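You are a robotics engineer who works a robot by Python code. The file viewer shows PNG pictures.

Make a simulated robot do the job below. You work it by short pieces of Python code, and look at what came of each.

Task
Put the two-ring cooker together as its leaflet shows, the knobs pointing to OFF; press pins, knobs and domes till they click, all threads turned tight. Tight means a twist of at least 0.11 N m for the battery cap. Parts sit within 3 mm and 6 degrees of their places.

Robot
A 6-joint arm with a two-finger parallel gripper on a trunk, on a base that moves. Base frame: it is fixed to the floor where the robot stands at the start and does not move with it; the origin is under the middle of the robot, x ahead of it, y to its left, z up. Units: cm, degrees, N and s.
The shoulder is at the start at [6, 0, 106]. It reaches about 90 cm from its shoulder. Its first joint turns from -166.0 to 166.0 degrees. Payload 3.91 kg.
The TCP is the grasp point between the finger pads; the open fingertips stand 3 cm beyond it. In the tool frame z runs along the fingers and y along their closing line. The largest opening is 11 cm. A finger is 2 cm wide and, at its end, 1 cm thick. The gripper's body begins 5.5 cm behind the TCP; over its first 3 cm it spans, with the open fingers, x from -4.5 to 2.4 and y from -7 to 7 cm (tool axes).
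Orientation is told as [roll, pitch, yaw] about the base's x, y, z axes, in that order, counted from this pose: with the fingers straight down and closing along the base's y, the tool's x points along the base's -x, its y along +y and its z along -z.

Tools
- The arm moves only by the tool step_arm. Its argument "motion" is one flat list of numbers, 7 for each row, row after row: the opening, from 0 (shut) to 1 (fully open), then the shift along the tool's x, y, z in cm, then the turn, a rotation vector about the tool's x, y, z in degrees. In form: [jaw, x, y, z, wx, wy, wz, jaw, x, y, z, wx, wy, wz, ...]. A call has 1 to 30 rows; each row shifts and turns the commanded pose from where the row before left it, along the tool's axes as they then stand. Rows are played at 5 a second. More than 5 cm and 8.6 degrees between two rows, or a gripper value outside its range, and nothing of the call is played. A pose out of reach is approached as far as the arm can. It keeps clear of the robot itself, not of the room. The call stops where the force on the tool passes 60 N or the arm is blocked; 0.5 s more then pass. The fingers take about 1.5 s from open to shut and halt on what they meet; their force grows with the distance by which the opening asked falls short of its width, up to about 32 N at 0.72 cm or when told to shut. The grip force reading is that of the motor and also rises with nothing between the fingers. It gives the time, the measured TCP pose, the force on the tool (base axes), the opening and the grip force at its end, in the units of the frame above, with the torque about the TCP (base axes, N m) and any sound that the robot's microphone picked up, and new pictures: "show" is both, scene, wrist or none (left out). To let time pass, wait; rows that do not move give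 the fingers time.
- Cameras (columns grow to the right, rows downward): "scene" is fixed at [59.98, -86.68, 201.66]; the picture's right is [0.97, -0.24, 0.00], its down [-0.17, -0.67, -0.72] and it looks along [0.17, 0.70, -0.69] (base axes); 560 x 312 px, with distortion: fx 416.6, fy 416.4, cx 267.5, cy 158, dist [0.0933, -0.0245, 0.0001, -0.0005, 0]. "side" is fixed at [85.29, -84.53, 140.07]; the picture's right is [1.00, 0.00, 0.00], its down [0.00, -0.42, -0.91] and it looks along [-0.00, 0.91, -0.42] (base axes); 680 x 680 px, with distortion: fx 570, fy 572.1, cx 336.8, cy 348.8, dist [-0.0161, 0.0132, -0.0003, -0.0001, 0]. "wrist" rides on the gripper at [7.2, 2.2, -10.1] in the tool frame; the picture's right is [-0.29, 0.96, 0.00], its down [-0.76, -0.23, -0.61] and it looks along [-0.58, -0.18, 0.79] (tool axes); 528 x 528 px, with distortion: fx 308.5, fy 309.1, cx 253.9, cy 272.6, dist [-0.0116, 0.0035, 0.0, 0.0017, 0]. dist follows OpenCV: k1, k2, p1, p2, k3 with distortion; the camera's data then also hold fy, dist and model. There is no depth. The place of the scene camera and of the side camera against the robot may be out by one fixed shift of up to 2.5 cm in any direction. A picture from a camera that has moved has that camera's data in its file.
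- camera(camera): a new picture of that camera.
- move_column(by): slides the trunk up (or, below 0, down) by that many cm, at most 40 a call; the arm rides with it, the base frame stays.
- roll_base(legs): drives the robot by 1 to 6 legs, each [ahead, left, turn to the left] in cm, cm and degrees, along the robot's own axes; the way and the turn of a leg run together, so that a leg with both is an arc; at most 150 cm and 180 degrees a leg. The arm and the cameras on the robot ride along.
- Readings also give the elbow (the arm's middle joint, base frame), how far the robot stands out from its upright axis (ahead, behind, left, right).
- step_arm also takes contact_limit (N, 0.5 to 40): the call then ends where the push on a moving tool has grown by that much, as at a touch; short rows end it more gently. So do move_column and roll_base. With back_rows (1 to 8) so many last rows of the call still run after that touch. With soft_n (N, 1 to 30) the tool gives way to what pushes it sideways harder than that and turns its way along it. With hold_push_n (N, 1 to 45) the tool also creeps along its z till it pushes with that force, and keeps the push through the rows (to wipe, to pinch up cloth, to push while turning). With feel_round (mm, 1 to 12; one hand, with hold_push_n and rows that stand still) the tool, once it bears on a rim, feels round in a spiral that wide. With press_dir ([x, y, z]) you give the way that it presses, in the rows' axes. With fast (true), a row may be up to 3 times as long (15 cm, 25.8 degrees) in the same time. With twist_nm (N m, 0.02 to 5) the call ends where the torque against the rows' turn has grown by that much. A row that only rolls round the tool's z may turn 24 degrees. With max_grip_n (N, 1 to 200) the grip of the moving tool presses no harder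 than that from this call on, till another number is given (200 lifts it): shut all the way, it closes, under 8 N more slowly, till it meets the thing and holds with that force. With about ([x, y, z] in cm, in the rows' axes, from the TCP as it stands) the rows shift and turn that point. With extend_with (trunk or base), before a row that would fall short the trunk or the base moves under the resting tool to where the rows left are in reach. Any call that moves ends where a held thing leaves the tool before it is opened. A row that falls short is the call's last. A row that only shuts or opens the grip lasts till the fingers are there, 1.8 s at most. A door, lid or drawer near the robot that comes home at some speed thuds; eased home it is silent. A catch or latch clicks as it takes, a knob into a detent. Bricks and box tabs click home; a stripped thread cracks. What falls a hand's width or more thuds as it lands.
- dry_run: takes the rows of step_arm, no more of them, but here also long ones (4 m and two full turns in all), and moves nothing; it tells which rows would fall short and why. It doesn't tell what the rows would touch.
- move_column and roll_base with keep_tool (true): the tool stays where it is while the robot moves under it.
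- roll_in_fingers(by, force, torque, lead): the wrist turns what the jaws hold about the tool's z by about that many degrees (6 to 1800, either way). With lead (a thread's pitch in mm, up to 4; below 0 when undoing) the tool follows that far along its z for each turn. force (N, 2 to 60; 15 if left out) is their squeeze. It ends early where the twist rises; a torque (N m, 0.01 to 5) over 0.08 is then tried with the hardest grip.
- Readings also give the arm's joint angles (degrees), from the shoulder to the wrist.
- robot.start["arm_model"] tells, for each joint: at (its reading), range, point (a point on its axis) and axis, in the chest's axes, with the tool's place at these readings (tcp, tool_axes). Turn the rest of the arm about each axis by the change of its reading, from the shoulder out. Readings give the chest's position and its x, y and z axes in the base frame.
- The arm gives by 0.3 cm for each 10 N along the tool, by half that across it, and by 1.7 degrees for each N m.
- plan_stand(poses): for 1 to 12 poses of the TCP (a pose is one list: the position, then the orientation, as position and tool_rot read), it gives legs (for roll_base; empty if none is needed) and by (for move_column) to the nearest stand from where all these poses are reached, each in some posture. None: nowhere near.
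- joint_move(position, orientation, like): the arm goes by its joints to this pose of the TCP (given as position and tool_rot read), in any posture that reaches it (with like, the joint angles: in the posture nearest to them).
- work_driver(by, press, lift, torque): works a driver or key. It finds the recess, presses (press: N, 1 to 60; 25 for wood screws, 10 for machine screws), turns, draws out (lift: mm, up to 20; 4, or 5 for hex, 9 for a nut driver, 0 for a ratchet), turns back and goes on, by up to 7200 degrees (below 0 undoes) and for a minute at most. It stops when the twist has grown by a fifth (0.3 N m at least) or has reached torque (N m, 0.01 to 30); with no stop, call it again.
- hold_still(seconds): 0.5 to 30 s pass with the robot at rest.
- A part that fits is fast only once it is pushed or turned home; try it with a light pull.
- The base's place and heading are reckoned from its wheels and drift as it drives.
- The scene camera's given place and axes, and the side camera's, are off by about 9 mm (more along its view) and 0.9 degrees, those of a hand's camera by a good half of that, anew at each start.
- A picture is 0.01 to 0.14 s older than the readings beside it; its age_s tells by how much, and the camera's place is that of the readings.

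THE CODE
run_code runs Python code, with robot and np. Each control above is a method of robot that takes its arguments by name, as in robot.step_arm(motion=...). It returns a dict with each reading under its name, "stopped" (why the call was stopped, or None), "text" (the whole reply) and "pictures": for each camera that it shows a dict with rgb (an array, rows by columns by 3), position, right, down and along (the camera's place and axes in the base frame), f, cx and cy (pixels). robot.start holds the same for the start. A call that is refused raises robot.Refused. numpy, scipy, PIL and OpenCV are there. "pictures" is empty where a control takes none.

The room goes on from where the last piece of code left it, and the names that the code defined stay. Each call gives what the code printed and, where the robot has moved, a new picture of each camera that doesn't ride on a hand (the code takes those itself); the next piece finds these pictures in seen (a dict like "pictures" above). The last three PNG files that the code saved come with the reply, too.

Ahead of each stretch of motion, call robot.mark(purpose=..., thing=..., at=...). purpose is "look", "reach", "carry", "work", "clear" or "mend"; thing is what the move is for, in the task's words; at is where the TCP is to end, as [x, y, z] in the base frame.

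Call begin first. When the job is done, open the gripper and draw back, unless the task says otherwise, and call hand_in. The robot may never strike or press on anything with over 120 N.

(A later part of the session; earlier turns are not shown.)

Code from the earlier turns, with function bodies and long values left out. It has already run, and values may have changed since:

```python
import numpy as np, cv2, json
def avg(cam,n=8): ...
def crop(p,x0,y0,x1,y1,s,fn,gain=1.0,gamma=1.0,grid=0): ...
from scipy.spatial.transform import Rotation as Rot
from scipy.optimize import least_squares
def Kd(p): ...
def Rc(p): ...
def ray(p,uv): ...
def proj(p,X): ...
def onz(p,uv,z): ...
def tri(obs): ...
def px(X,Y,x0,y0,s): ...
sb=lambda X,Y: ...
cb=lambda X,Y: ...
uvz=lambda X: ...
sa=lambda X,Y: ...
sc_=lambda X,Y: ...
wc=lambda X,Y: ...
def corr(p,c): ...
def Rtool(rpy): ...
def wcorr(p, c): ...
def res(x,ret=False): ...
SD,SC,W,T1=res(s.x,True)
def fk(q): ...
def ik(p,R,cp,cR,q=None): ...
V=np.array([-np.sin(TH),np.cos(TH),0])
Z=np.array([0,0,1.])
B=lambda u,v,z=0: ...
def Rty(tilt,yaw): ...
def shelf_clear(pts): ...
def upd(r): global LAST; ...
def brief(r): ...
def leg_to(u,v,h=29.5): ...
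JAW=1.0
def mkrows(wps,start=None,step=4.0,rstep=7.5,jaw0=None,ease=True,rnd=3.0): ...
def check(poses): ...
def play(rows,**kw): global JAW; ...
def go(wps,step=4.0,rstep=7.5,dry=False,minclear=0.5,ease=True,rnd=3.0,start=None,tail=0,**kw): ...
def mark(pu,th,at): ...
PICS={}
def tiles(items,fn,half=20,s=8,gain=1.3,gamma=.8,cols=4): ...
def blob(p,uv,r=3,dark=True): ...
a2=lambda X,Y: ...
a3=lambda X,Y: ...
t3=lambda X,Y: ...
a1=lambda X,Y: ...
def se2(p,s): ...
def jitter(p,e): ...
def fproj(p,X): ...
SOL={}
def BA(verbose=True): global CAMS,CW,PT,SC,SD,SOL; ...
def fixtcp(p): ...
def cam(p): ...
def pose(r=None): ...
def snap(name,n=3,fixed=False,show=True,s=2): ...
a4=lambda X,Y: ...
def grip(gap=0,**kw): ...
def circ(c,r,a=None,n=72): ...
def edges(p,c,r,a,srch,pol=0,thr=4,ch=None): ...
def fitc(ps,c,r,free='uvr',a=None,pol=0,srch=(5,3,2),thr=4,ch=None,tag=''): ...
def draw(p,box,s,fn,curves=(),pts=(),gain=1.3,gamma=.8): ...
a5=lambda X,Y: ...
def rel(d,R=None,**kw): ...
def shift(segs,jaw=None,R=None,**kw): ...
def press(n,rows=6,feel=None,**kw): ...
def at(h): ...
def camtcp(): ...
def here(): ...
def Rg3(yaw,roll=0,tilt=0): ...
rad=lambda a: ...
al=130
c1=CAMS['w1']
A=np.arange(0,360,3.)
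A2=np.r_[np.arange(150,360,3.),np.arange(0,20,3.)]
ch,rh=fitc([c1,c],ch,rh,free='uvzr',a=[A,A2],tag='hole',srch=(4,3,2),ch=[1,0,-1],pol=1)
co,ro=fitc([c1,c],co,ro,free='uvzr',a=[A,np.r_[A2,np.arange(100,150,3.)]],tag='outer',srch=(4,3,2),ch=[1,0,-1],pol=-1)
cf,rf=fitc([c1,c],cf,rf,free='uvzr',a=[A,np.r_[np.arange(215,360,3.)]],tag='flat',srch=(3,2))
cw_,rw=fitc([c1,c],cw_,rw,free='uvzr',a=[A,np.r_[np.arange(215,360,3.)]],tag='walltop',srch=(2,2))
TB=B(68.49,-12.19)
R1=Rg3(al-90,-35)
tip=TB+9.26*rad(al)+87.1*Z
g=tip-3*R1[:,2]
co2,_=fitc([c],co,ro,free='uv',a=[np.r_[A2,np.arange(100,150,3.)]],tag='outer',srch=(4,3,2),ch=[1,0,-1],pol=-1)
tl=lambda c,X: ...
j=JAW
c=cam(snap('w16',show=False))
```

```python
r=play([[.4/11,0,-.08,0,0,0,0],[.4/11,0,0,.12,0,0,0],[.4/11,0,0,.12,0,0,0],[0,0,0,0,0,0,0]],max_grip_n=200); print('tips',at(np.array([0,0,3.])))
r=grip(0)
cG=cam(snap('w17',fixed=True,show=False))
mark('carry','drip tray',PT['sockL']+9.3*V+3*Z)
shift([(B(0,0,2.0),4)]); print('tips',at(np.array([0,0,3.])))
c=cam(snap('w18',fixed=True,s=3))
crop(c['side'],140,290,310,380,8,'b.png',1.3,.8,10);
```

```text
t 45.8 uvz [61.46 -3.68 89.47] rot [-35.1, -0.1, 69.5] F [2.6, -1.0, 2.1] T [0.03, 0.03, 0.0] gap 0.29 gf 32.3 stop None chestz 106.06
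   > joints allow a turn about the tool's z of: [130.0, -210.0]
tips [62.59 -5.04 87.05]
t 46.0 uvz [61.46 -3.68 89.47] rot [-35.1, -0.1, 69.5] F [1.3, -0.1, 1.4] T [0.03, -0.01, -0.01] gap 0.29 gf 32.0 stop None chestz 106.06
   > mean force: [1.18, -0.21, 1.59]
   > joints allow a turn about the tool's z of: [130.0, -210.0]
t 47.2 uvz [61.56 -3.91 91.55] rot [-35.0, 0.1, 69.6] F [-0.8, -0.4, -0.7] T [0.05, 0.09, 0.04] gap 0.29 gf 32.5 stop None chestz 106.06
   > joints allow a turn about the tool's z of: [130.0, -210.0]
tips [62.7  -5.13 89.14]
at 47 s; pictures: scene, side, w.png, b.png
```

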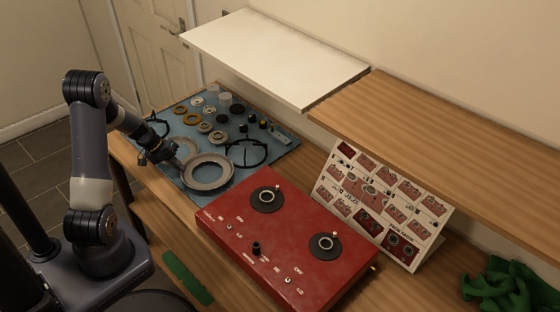

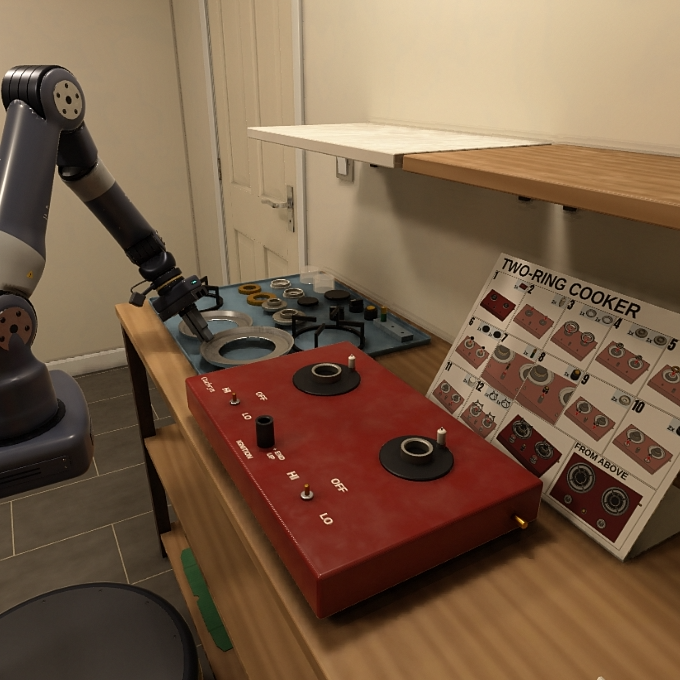

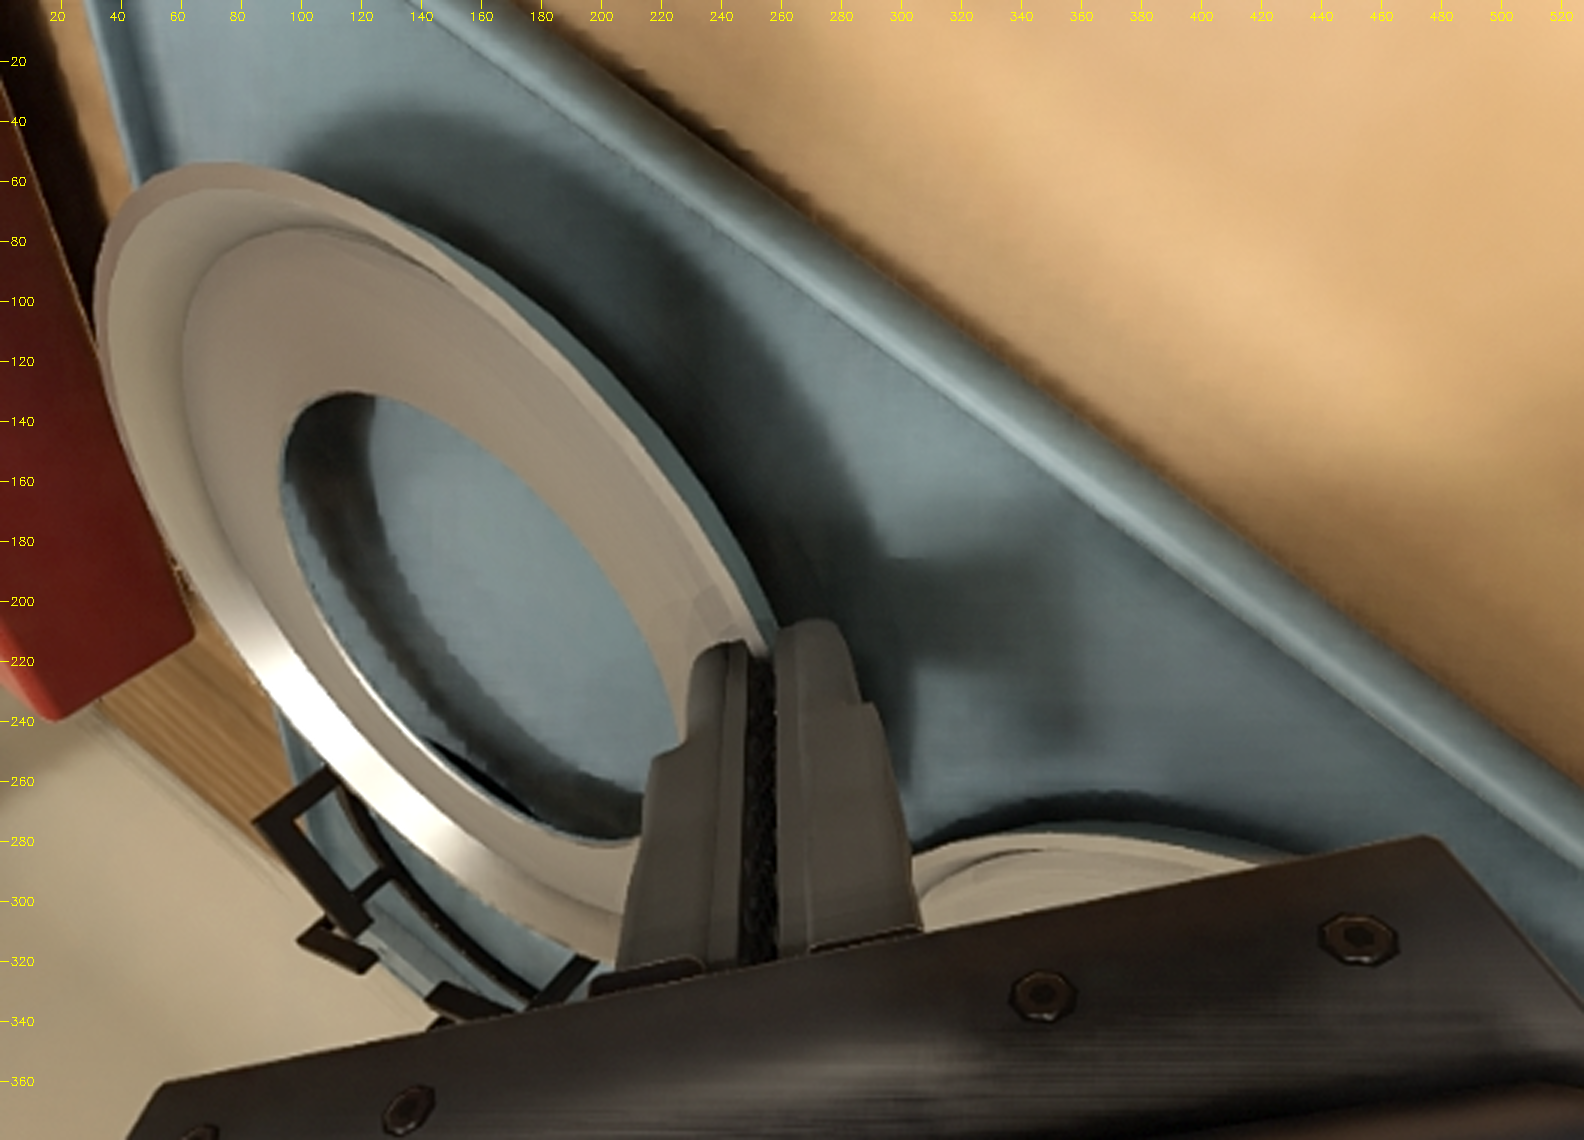

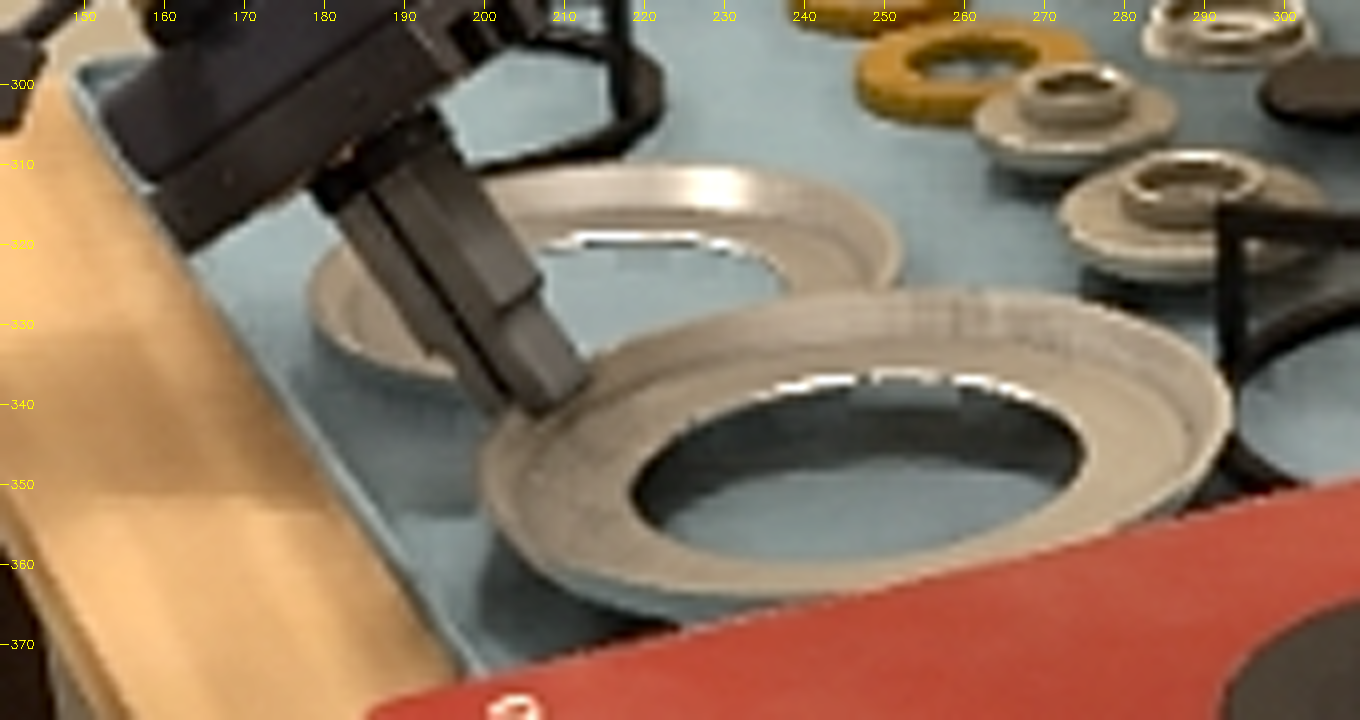

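```python
def tiltcam(p,c,t):
    "the camera as seen from a body at c tilted by rotvec t (deg, u and v parts)"
    R=Rot.from_rotvec(np.radians(B(t[0],t[1]))).as_matrix(); q=dict(p); q['position']=R.T@(p['position']-c)+c; q['right'],q['down'],q['along']=np.array([p['right'],p['down'],p['along']])@R; return q
def fitbody(ps,c,rings,free='uvzab',t=(0,0),srch=(5,3,2),tag='',zprior=None):
    "rings: (picture index, r, dz, angles, pol, ch)"
    x=np.r_[uvz(np.array(c)),t]; m=np.array([k in free for k in 'uvzab'])
    for sr in srch:
        C=B(*x[:3]); E=[edges(tiltcam(ps[i],C,x[3:]),C+dz*Z,r,np.array(a,float),sr,pol,4,ch) for i,r,dz,a,pol,ch in rings]
        def f(y):
            z=x.copy();z[m]=y;C=B(*z[:3]); return np.concatenate([((fproj(tiltcam(ps[g[0]],C,z[3:]),circ(C+g[2]*Z,g[1],e[2]))-e[0])*e[1]).sum(1) for g,e in zip(rings,E) if len(e[2])])
        s=least_squares(f,x[m],loss='cauchy',f_scale=.5); x[m]=s.x
    print(f'body {tag}',x,'n',len(s.fun),'med',round(float(np.median(np.abs(s.fun))),2)); return B(*x[:3]),x[3:]
def tcirc(c,t,r,dz=0,n=90):
    R=Rot.from_rotvec(np.radians(B(t[0],t[1]))).as_matrix(); return (circ(dz*Z,r,n=n))@R.T+c
ar=lambda a,b,s=3:np.arange(a,b,s)
def trayrings(al,rh,ro): return [(0,rh,.2,ar(al+15,al+290),0,None),(0,ro,1.3,ar(al+15,al+215),0,None),(0,ro-.4,1.32,ar(al+90,al+200),0,None),(0,ro-1.22,.3,ar(al+90,al+220),0,None)]
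c0,t0=fitbody([cam(PICS['w14'])],TB+86.35*Z,trayrings(al,5.88,9.81),tag='on floor')
cg,tg=fitbody([cG],TB+86.35*Z,trayrings(al,5.88,9.81),tag='gripped')
cl,tl_=fitbody([c],cg+c['tcp']-cG['tcp'],trayrings(al,5.88,9.81),tag='lifted')
print(tl(cG,cg),tl(c,cl))
draw(c,(20,40,300,330),4,'a.png',[tcirc(cl,tl_,5.88,.2),tcirc(cl,tl_,9.81,1.3)],gain=1.1);
```

```text
body on floor [ 68.6  -12.28  86.28  -0.09  -0.23] n 219 med 0.25
body gripped [ 68.87 -12.06  86.61  -1.89  -1.44] n 220 med 0.28
body lifted [ 69.05 -12.03  88.64  -1.64  -1.35] n 229 med 0.26
[-0.33 -7.4   8.79] [-0.33 -7.42  8.82]
at 47 s; pictures: a.png
```

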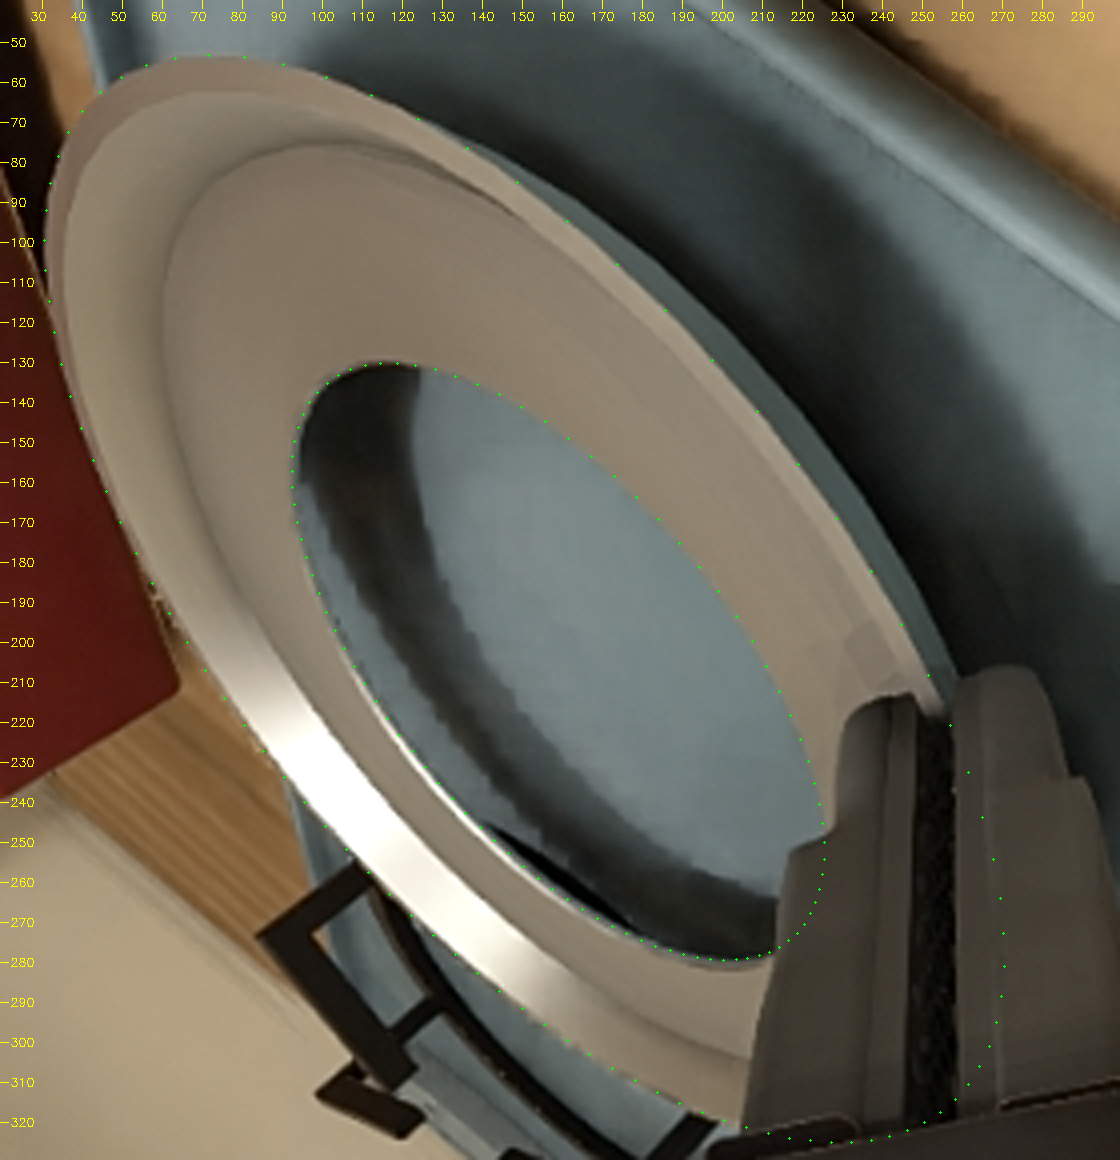

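```python
def holdpose(c,cb,t):
    "body pose in the tool: centre, and the body's axes"
    return tl(c,cb), c['R'].T@Rot.from_rotvec(np.radians(B(t[0],t[1]))).as_matrix()
def toolfor(H,cb,yaw):
    "tool pose that puts the held body level at cb, turned by yaw from how it was measured"
    R=Rot.from_euler('z',yaw,degrees=True).as_matrix()@H[1].T; return np.array(cb)-R@H[0],R
H=holdpose(c,cl,tl_); BL_=B(73.08,-39.56); BR_=B(73.25,-65.05)
mark('carry','drip tray',toolfor(H,BL_+93.3*Z,-20)[0])
go([toolfor(H,B(68.8,-13,95),0),toolfor(H,B(71,-26,99),-10),toolfor(H,BL_+B(.5,0,98.8),-20),toolfor(H,BL_+B(.4,0,97.4),-20)],step=3.0,rnd=3)
c=cam(snap('w19',fixed=True,show=False))
cl,tl_=fitbody([c],c['tcp']+c['R']@H[0],trayrings(110,5.88,9.81),tag='held'); print(tl(c,cl))
ct,rt=fitc(c,PT['sockL'],2.45,free='uv',tag='tube',srch=(4,2),pol=-1)
draw(c,(20,40,400,330),4,'a.png',[tcirc(cl,tl_,5.88,.2),tcirc(cl,tl_,9.81,1.3),circ(ct,2.45),circ(ct*[1,1,0]+93.35*Z,5.75)],gain=1.1)
crop(c['side'],240,300,400,410,8,'b.png',1.3,.8,10);
```

```text
rows 13 shelf 11.6 ikerr 0.00 minq3 95 q [ -0.35  28.46  95.88 -40.6   51.56   5.72]
t 50.2 uvz [ 69.21 -29.27 100.93] rot [-32.8, -0.5, 49.2] F [0.8, -0.5, -1.7] T [0.08, 0.05, 0.0] gap 0.29 gf 32.2 stop None chestz 106.06
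   > joints allow a turn about the tool's z of: [160.0, -170.0]
   miss [-0.23  0.04  0.09] [ 0.22 -0.3  -0.36]
body held [ 73.15 -39.52  97.53   0.1   -0.41] n 221 med 0.21
[-0.34 -7.41  8.75]
fit tube [ 72.96 -39.82  95.17   2.45] n 120 med 0.69
at 50 s; pictures: scene, side, a.png, b.png
```

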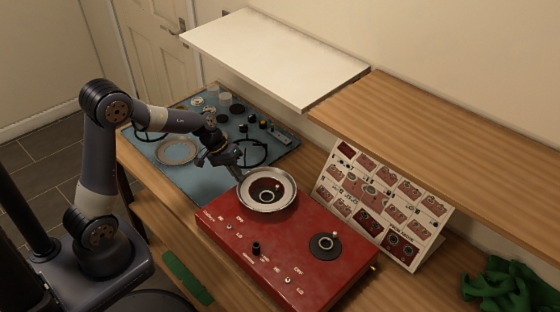

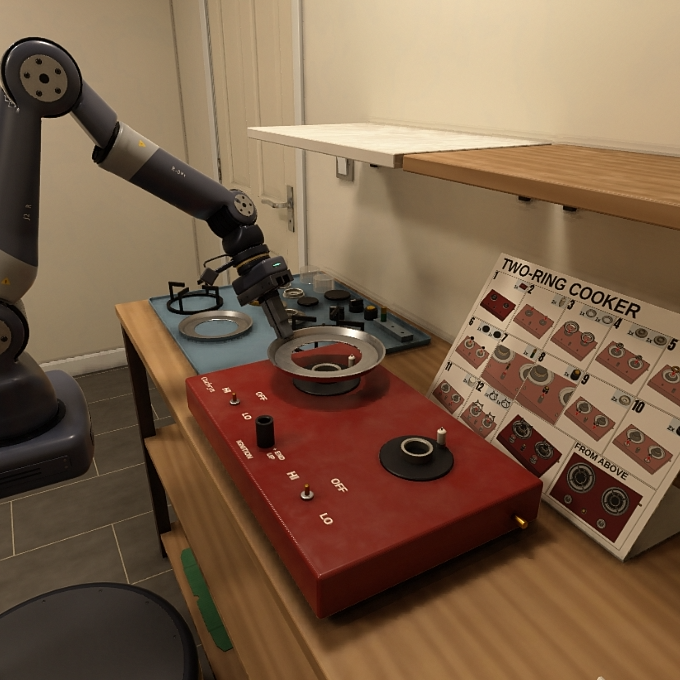

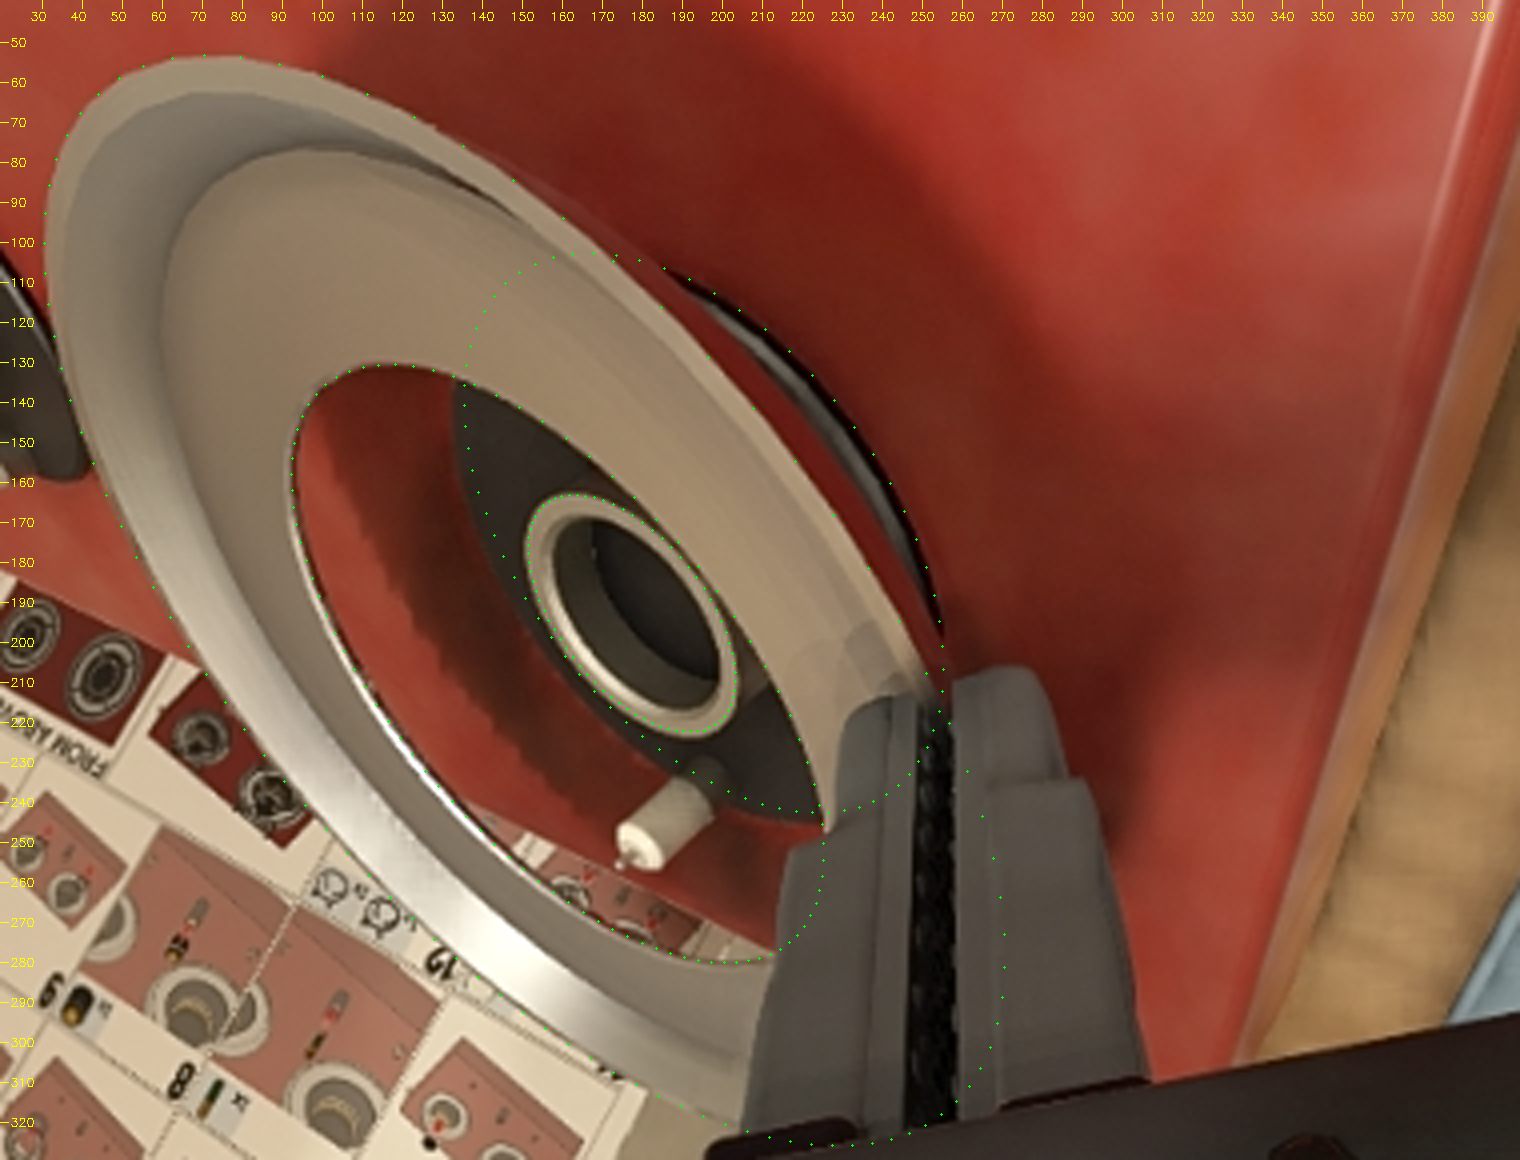

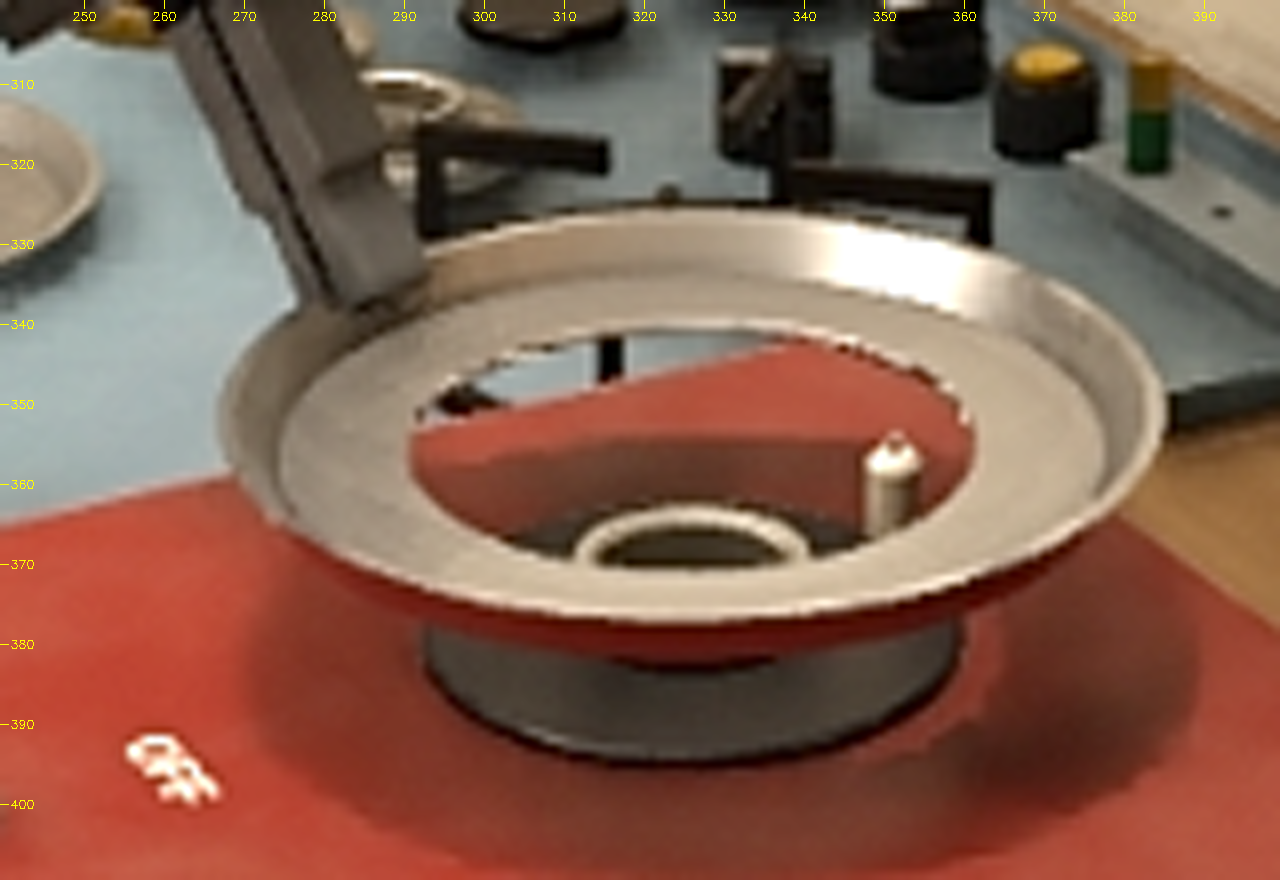

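```python
ct,rt=fitc([cam(PICS['w5']),c,cam(PICS['w7']),SD],PT['sockL'],2.45,free='uvzr',tag='tube all',srch=(3,2),pol=-1)
ct2,_=fitc(c,ct,rt,free='uvz',tag='tube now',srch=(3,2),pol=-1)
H=holdpose(c,cl,tl_); aim=(BL_+ct2*[1,1,0])/2; print(uvz(aim))
go([toolfor(H,aim+B(.35,0,96.5),0),toolfor(H,aim+B(.2,0,95),0),toolfor(H,aim+B(0,0,94.2),0)],step=1.0,rnd=.6,start=(c['tcp'],c['R']),contact_limit=4)
c=cam(snap('w20',fixed=True,show=False))
cl,tl_=fitbody([c],c['tcp']+c['R']@H[0],trayrings(110,5.88,9.81),tag='held'); print(tl(c,cl))
ct2,_=fitc(c,ct,rt,free='uvz',tag='tube now',srch=(3,2),pol=-1)
cs_,ts_=fitbody([c['side'] and corr(c['side'],SOL['sd'])],cl,[(0,5.88,.2,ar(0,360),0,None),(0,9.81,1.3,ar(130,420),0,None)],free='uv',tag='side')
fitc(corr(c['side'],SOL['sd']),ct,rt,free='uv',tag='tube side',srch=(3,2),pol=-1)
draw(c,(20,40,400,330),4,'a.png',[tcirc(cl,tl_,5.88,.2),circ(ct2,rt)],gain=1.1)
crop(c['side'],240,320,400,420,8,'b.png',1.3,.8,10);
```

```text
fit tube all [ 73.04 -39.52  95.2    2.48] n 434 med 0.32
fit tube now [ 72.83 -39.64  95.36   2.48] n 120 med 0.14
[ 72.96 -39.6    0.  ]
rows 5 shelf 12.5 ikerr 0.00 minq3 96 q [ -0.45  31.59  98.24 -43.73  47.84  10.86]
t 51.9 uvz [ 69.   -29.4   97.44] rot [-32.7, 0.0, 49.2] F [-0.6, 0.5, -1.5] T [0.07, 0.08, 0.01] gap 0.29 gf 32.1 stop None chestz 105.86
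   > joints allow a turn about the tool's z of: [160.0, -180.0]
   miss [ 0.1  -0.06 -0.05] [-0.02 -0.07  0.01]
body held [ 73.1  -39.66  94.27  -0.12  -0.01] n 220 med 0.19
[-0.34 -7.39  8.71]
fit tube now [ 72.97 -39.61  95.34   2.48] n 120 med 0.13
body side [ 72.96 -39.52  94.27   0.     0.  ] n 210 med 0.24
fit tube side [ 73.   -39.56  95.2    2.48] n 120 med 0.25
at 52 s; pictures: scene, side, a.png, b.png
```

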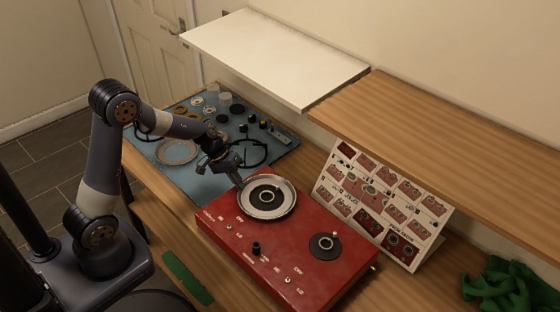

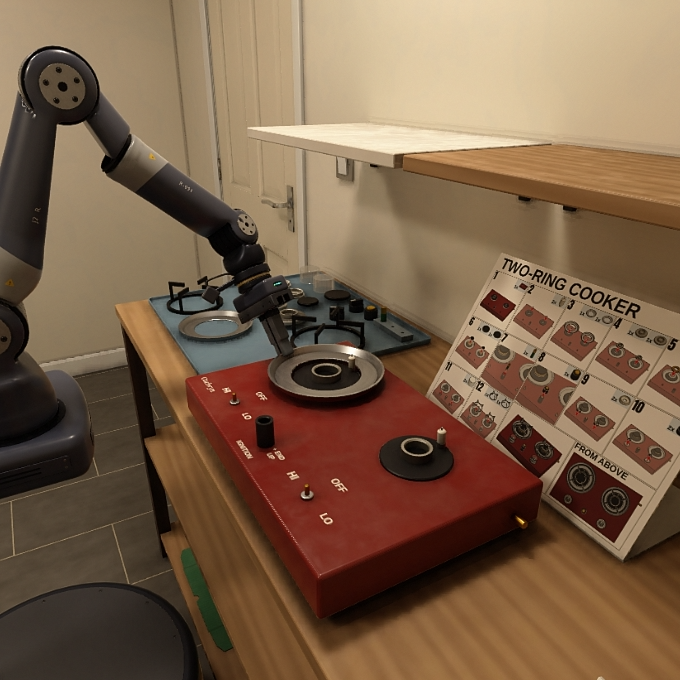

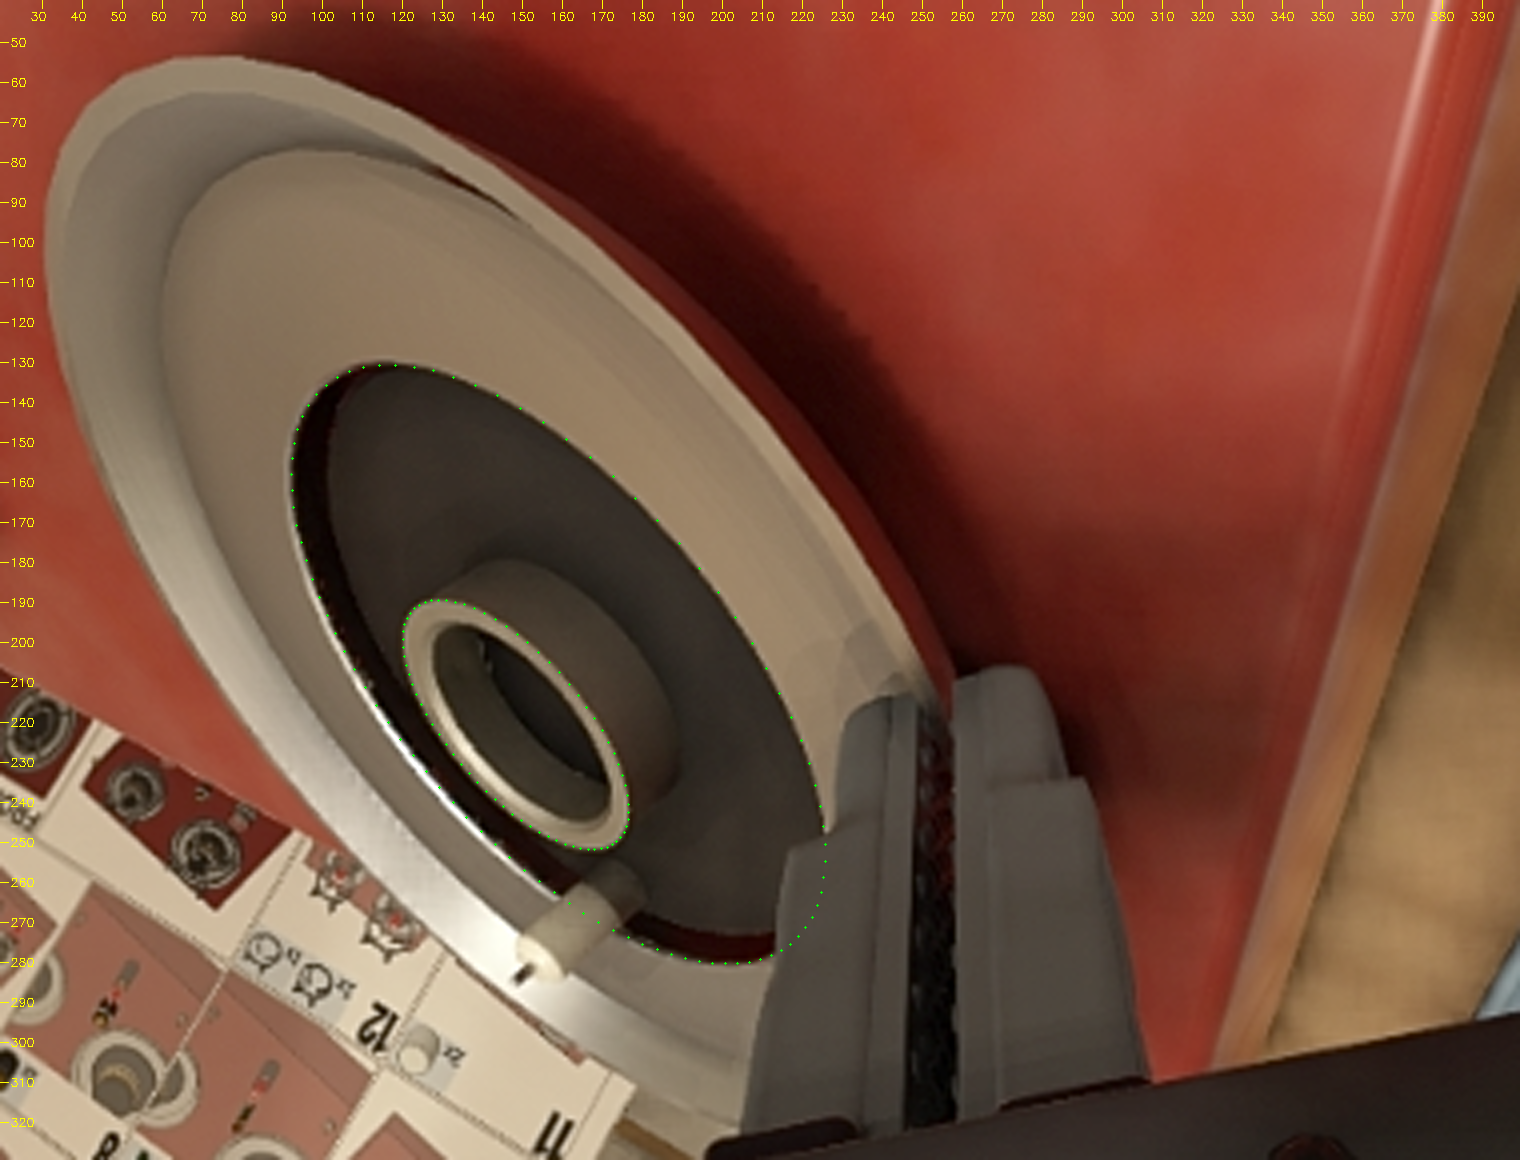

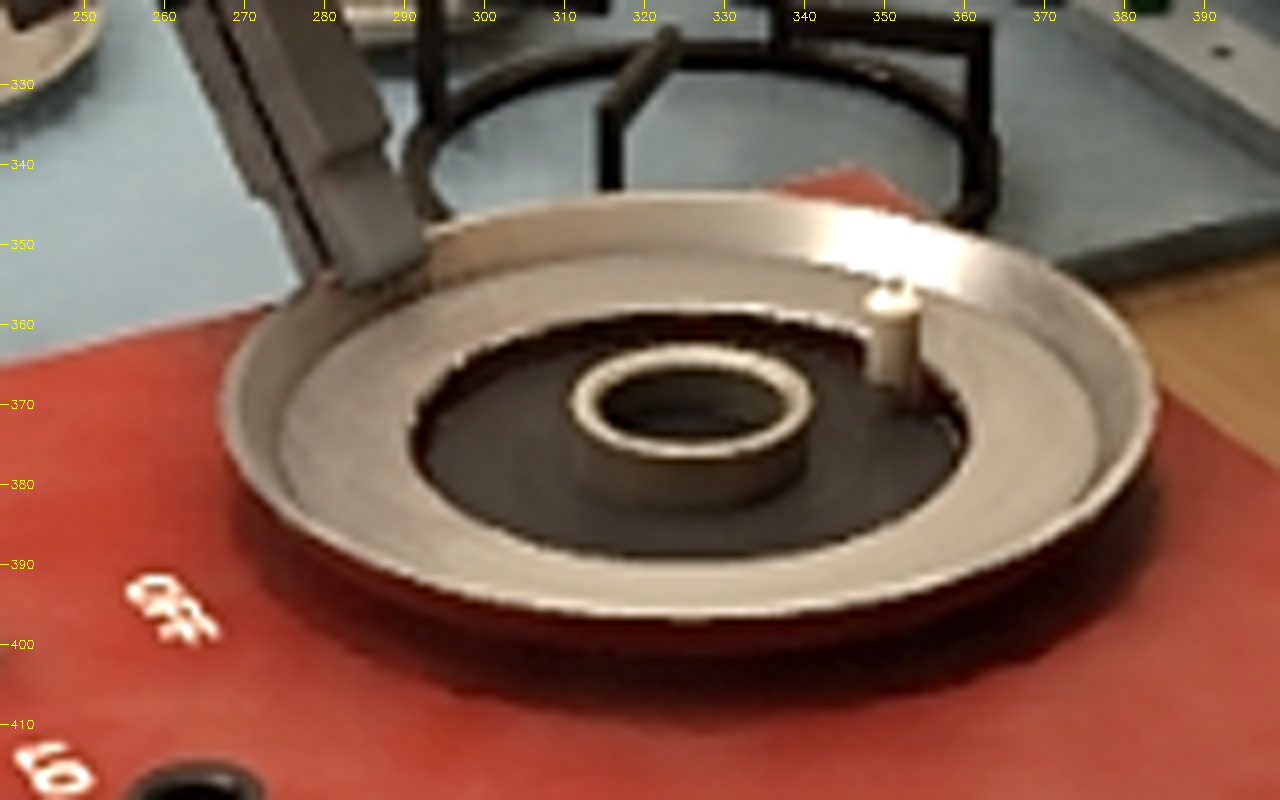

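```python
r=shift([(B(-.04,.02,-.3),1),(B(0,0,-1.0),5)],contact_limit=3); print('bottom',at(H[0]))
c=cam(snap('w21',fixed=True,show=False))
cl,tl_=fitbody([c],c['tcp']+c['R']@H[0],trayrings(110,5.88,9.81),tag='held'); ct2,_=fitc(c,ct,rt,free='uvz',tag='tube now',srch=(3,2),pol=-1)
crop(c['side'],240,320,400,420,8,'b.png',1.3,.8,10);
```

```text
t 53.5 uvz [ 69.02 -29.33  96.64] rot [-32.9, 0.1, 49.3] F [0.7, 0.3, -0.6] T [0.03, 0.08, 0.02] gap 0.3 gf 32.4 stop stopped in row 6: the force on the tool changed by as much as was asked; the commanded pose now lies on the row's line, as far along as the tool got chestz 105.86
   > joints allow a turn about the tool's z of: [160.0, -180.0]
   > stopped in row 6: the force on the tool changed by as much as was asked; the commanded pose now lies on the row's line, as far along as the tool got
bottom [ 73.04 -39.61  93.33]
body held [ 73.   -39.62  93.5   -0.59  -0.25] n 218 med 0.23
fit tube now [ 72.94 -39.65  95.26   2.48] n 114 med 0.17
at 54 s; pictures: scene, side, b.png
```

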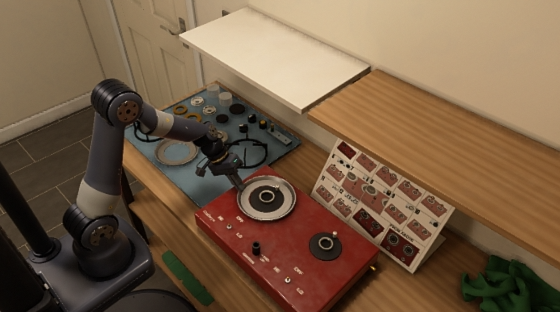

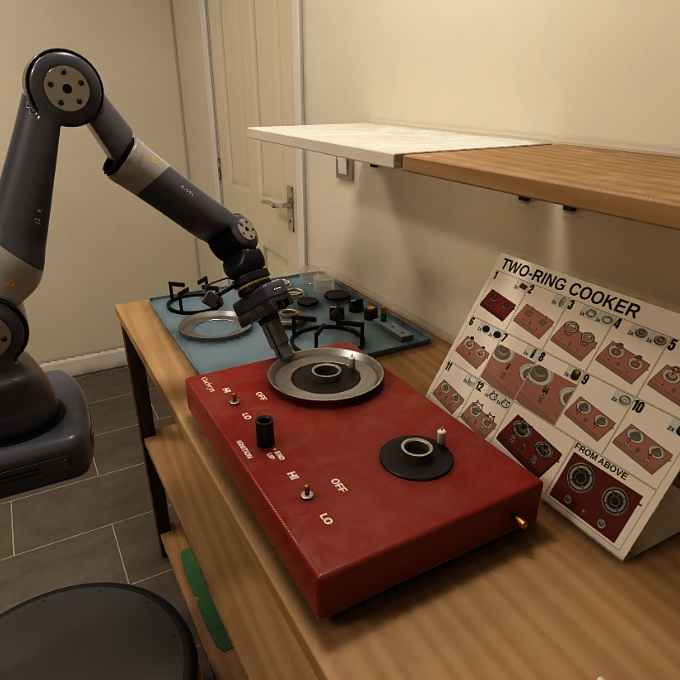

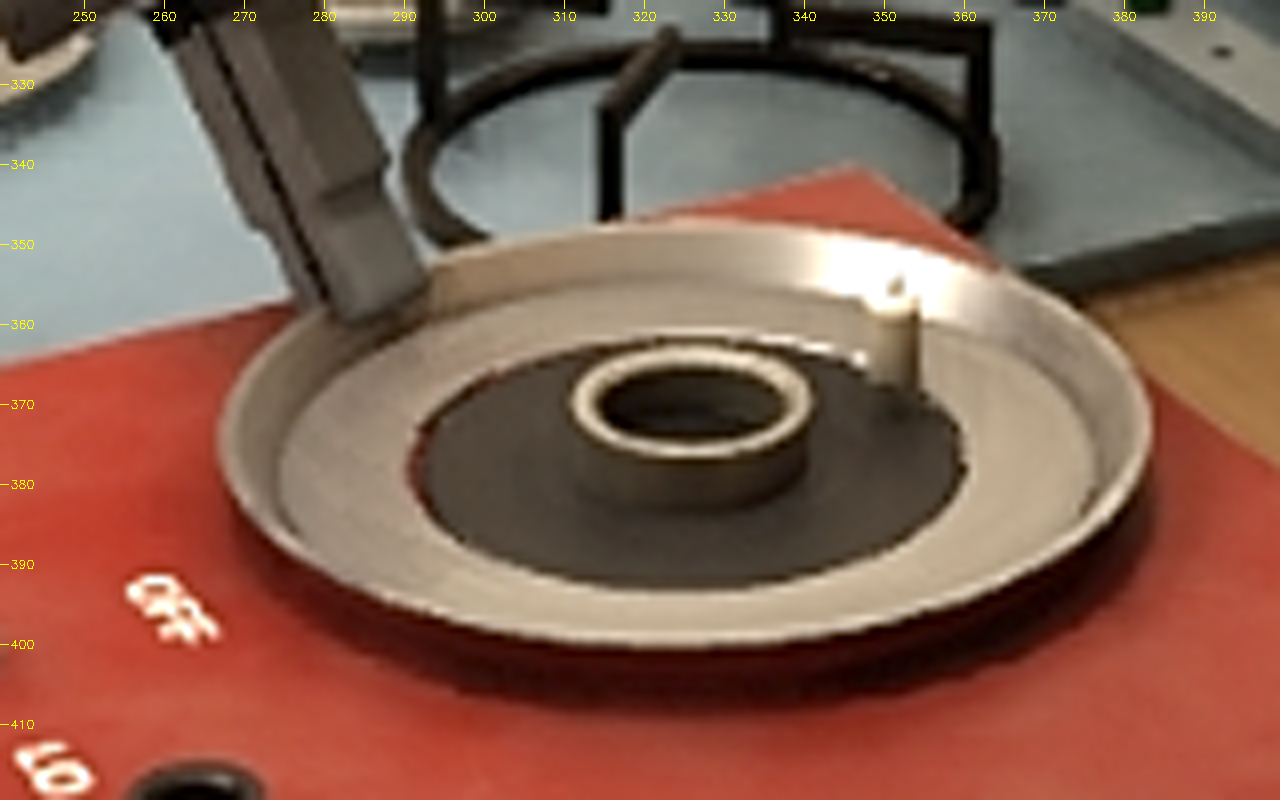

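```python
sd=corr(c['side'],SOL['sd']); c1=CAMS['w1']
chS,rhS=fitc([c1,sd],B(68.3,7.1,86.55),5.2,free='uvr',tag='hole',srch=(6,3,2),ch=[1,0,-1],pol=1)
coS,roS=fitc([c1,sd],chS*[1,1,0]+87.65*Z,rhS+3.7,free='uvr',a=[ar(20,270),ar(0,360)],tag='outer',srch=(6,3,2),ch=[1,0,-1],pol=-1)
draw(c1,(360,35,528,210),5,'a.png',[circ(chS,rhS),circ(coS,roS)],gain=1.1)
TS=(chS+coS)/2*[1,1,0]; al=135
R1=Rg3(al-90,-33); tip=TS+(roS-.52)*rad(al)+87.1*Z; g=tip-3*R1[:,2]; print(uvz(g))
p,R=here(); wps=[(p-3*R[:,2],R,.85),(B(63,-15,100),Rg3(30,-33)),(g-7*R1[:,2],R1),(g-2.2*R1[:,2],R1)]
go(wps,dry=True)
for k,(a,b) in {'post1':(sb(143,131),cb(125,355)),'post2':(sb(192,193),cb(217,430)),'post3':(sb(391,159),cb(361,357)),'post4':(sb(334,105),cb(269,279))}.items(): print(k,uvz(tri([(SD,a),(SC,b)])[0]))
print([uvz(g+R1@np.array(q)) for q in[(-4.5,7,-5.5),(-4.5,3,-5.5),(-4.5,0,-5.5),(2.4,7,-5.5)]])
```

```text
fit hole [68.05  7.09 86.55  5.09] n 240 med 0.22
fit outer [68.08  7.03 87.65  8.63] n 181 med 0.21
[61.18 13.95 89.62]
rows 15 shelf 14.1 ikerr 0.00 minq3 77 q [-56.3   50.07  77.51 -36.04  65.02  31.23]
post1 [62.87 28.61 92.44]
post2 [63.23 19.98 91.8 ]
post3 [73.16 20.09 91.76]
post4 [73.25 29.92 91.83]
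[array([58.09, 23.4 , 90.42]), array([60.46, 21.03, 92.59]), array([62.24, 19.25, 94.23]), array([53.21, 18.52, 90.42])]
at 54 s; pictures: a.png
```

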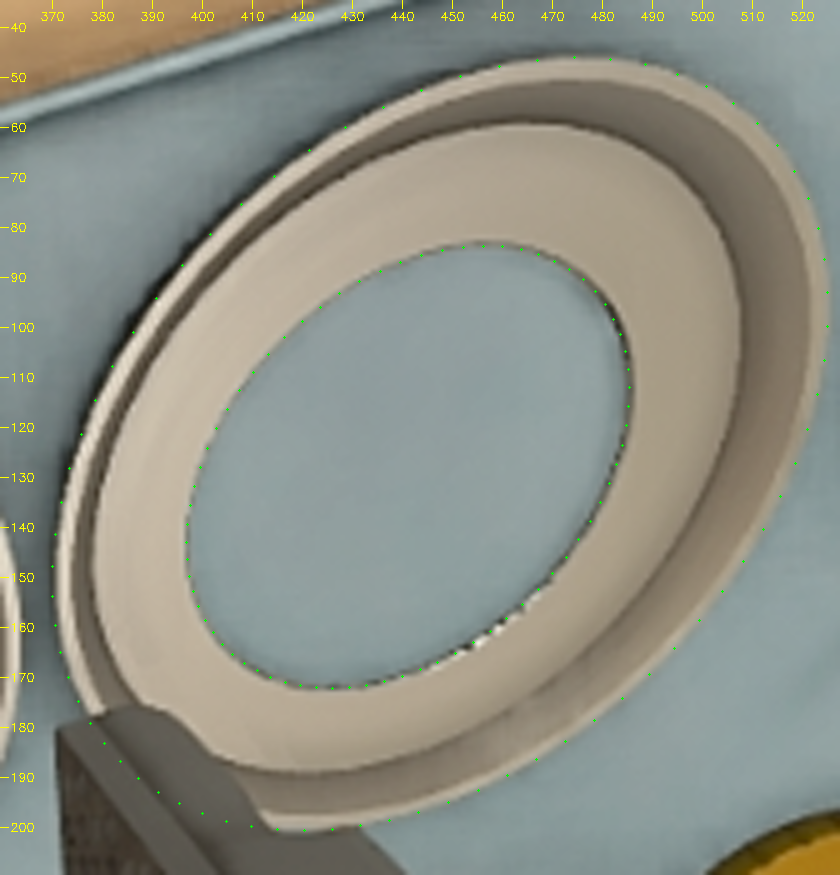

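```python
al=142; R1=Rg3(al-90,-33); tip=TS+(roS-.52)*rad(al)+87.1*Z; g=tip-3*R1[:,2]
p,R=here(); mark('clear','drip tray',p-3*R[:,2])
play([[.85/11,0,0,0,0,0,0],[.85/11,0,0,-.15,0,0,0],[.85/11,0,0,-.35,0,0,0]])
mark('reach','drip tray',g)
go([(p-3.5*R[:,2],R,.85),(B(62,-14,100),Rg3(33,-33)),(g-7*R1[:,2],R1),(g-1.6*R1[:,2],R1)],rnd=2.5)
c=cam(snap('w22',fixed=True,show=False))
cb_,tb=fitbody([c],TS+86.35*Z,trayrings(al,rhS,roS),free='uvz',tag='small tray')
print('outer',tl(c,cb_+roS*rad(al)+1.3*Z),'inner',tl(c,cb_+(roS-.4)*rad(al)+1.32*Z))
draw(c,(40,40,340,330),4,'a.png',[tcirc(cb_,tb,rhS,.2),tcirc(cb_,tb,roS,1.3)],gain=1.1)
crop(c['side'],240,320,400,420,8,'b.png',1.3,.8,10);
sd=corr(c['side'],SOL['sd']); fitbody([sd,corr(c['scene'],SOL['sc'])],BL_+93.3*Z,[(0,5.88,.2,ar(0,360),0,None),(0,9.81,1.3,ar(0,360),0,None),(1,9.81,1.3,ar(0,360),0,None)],free='uvzab',tag='placed big')
```

```text
t 54.7 uvz [ 68.89 -29.07  97.02] rot [-32.9, 0.1, 49.3] F [0.2, 0.9, -0.6] T [0.04, 0.02, -0.04] gap 0.76 gf 0.1 stop None chestz 105.86
   > joints allow a turn about the tool's z of: [160.0, -180.0]
rows 15 shelf 13.9 ikerr 0.00 minq3 83 q [-56.36  47.62  83.77 -39.42  58.73  29.05]
t 58.0 uvz [59.56 13.76 91.11] rot [-33.0, 0.3, 81.5] F [0.6, 0.0, 0.1] T [0.01, 0.0, 0.01] gap 0.76 gf 0.1 stop None chestz 106.08
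   > joints allow a turn about the tool's z of: [140.0, -200.0]
   miss [-0.17  0.15  0.13] [-0.26  0.09  0.  ]
body small tray [68.06  7.22 86.32  0.    0.  ] n 225 med 0.26
outer [-0.15  0.08  4.03] inner [-0.15 -0.26  4.23]
body placed big [ 72.86 -39.57  93.51  -0.01   0.16] n 351 med 0.23
at 58 s; pictures: scene, side, a.png, b.png
```

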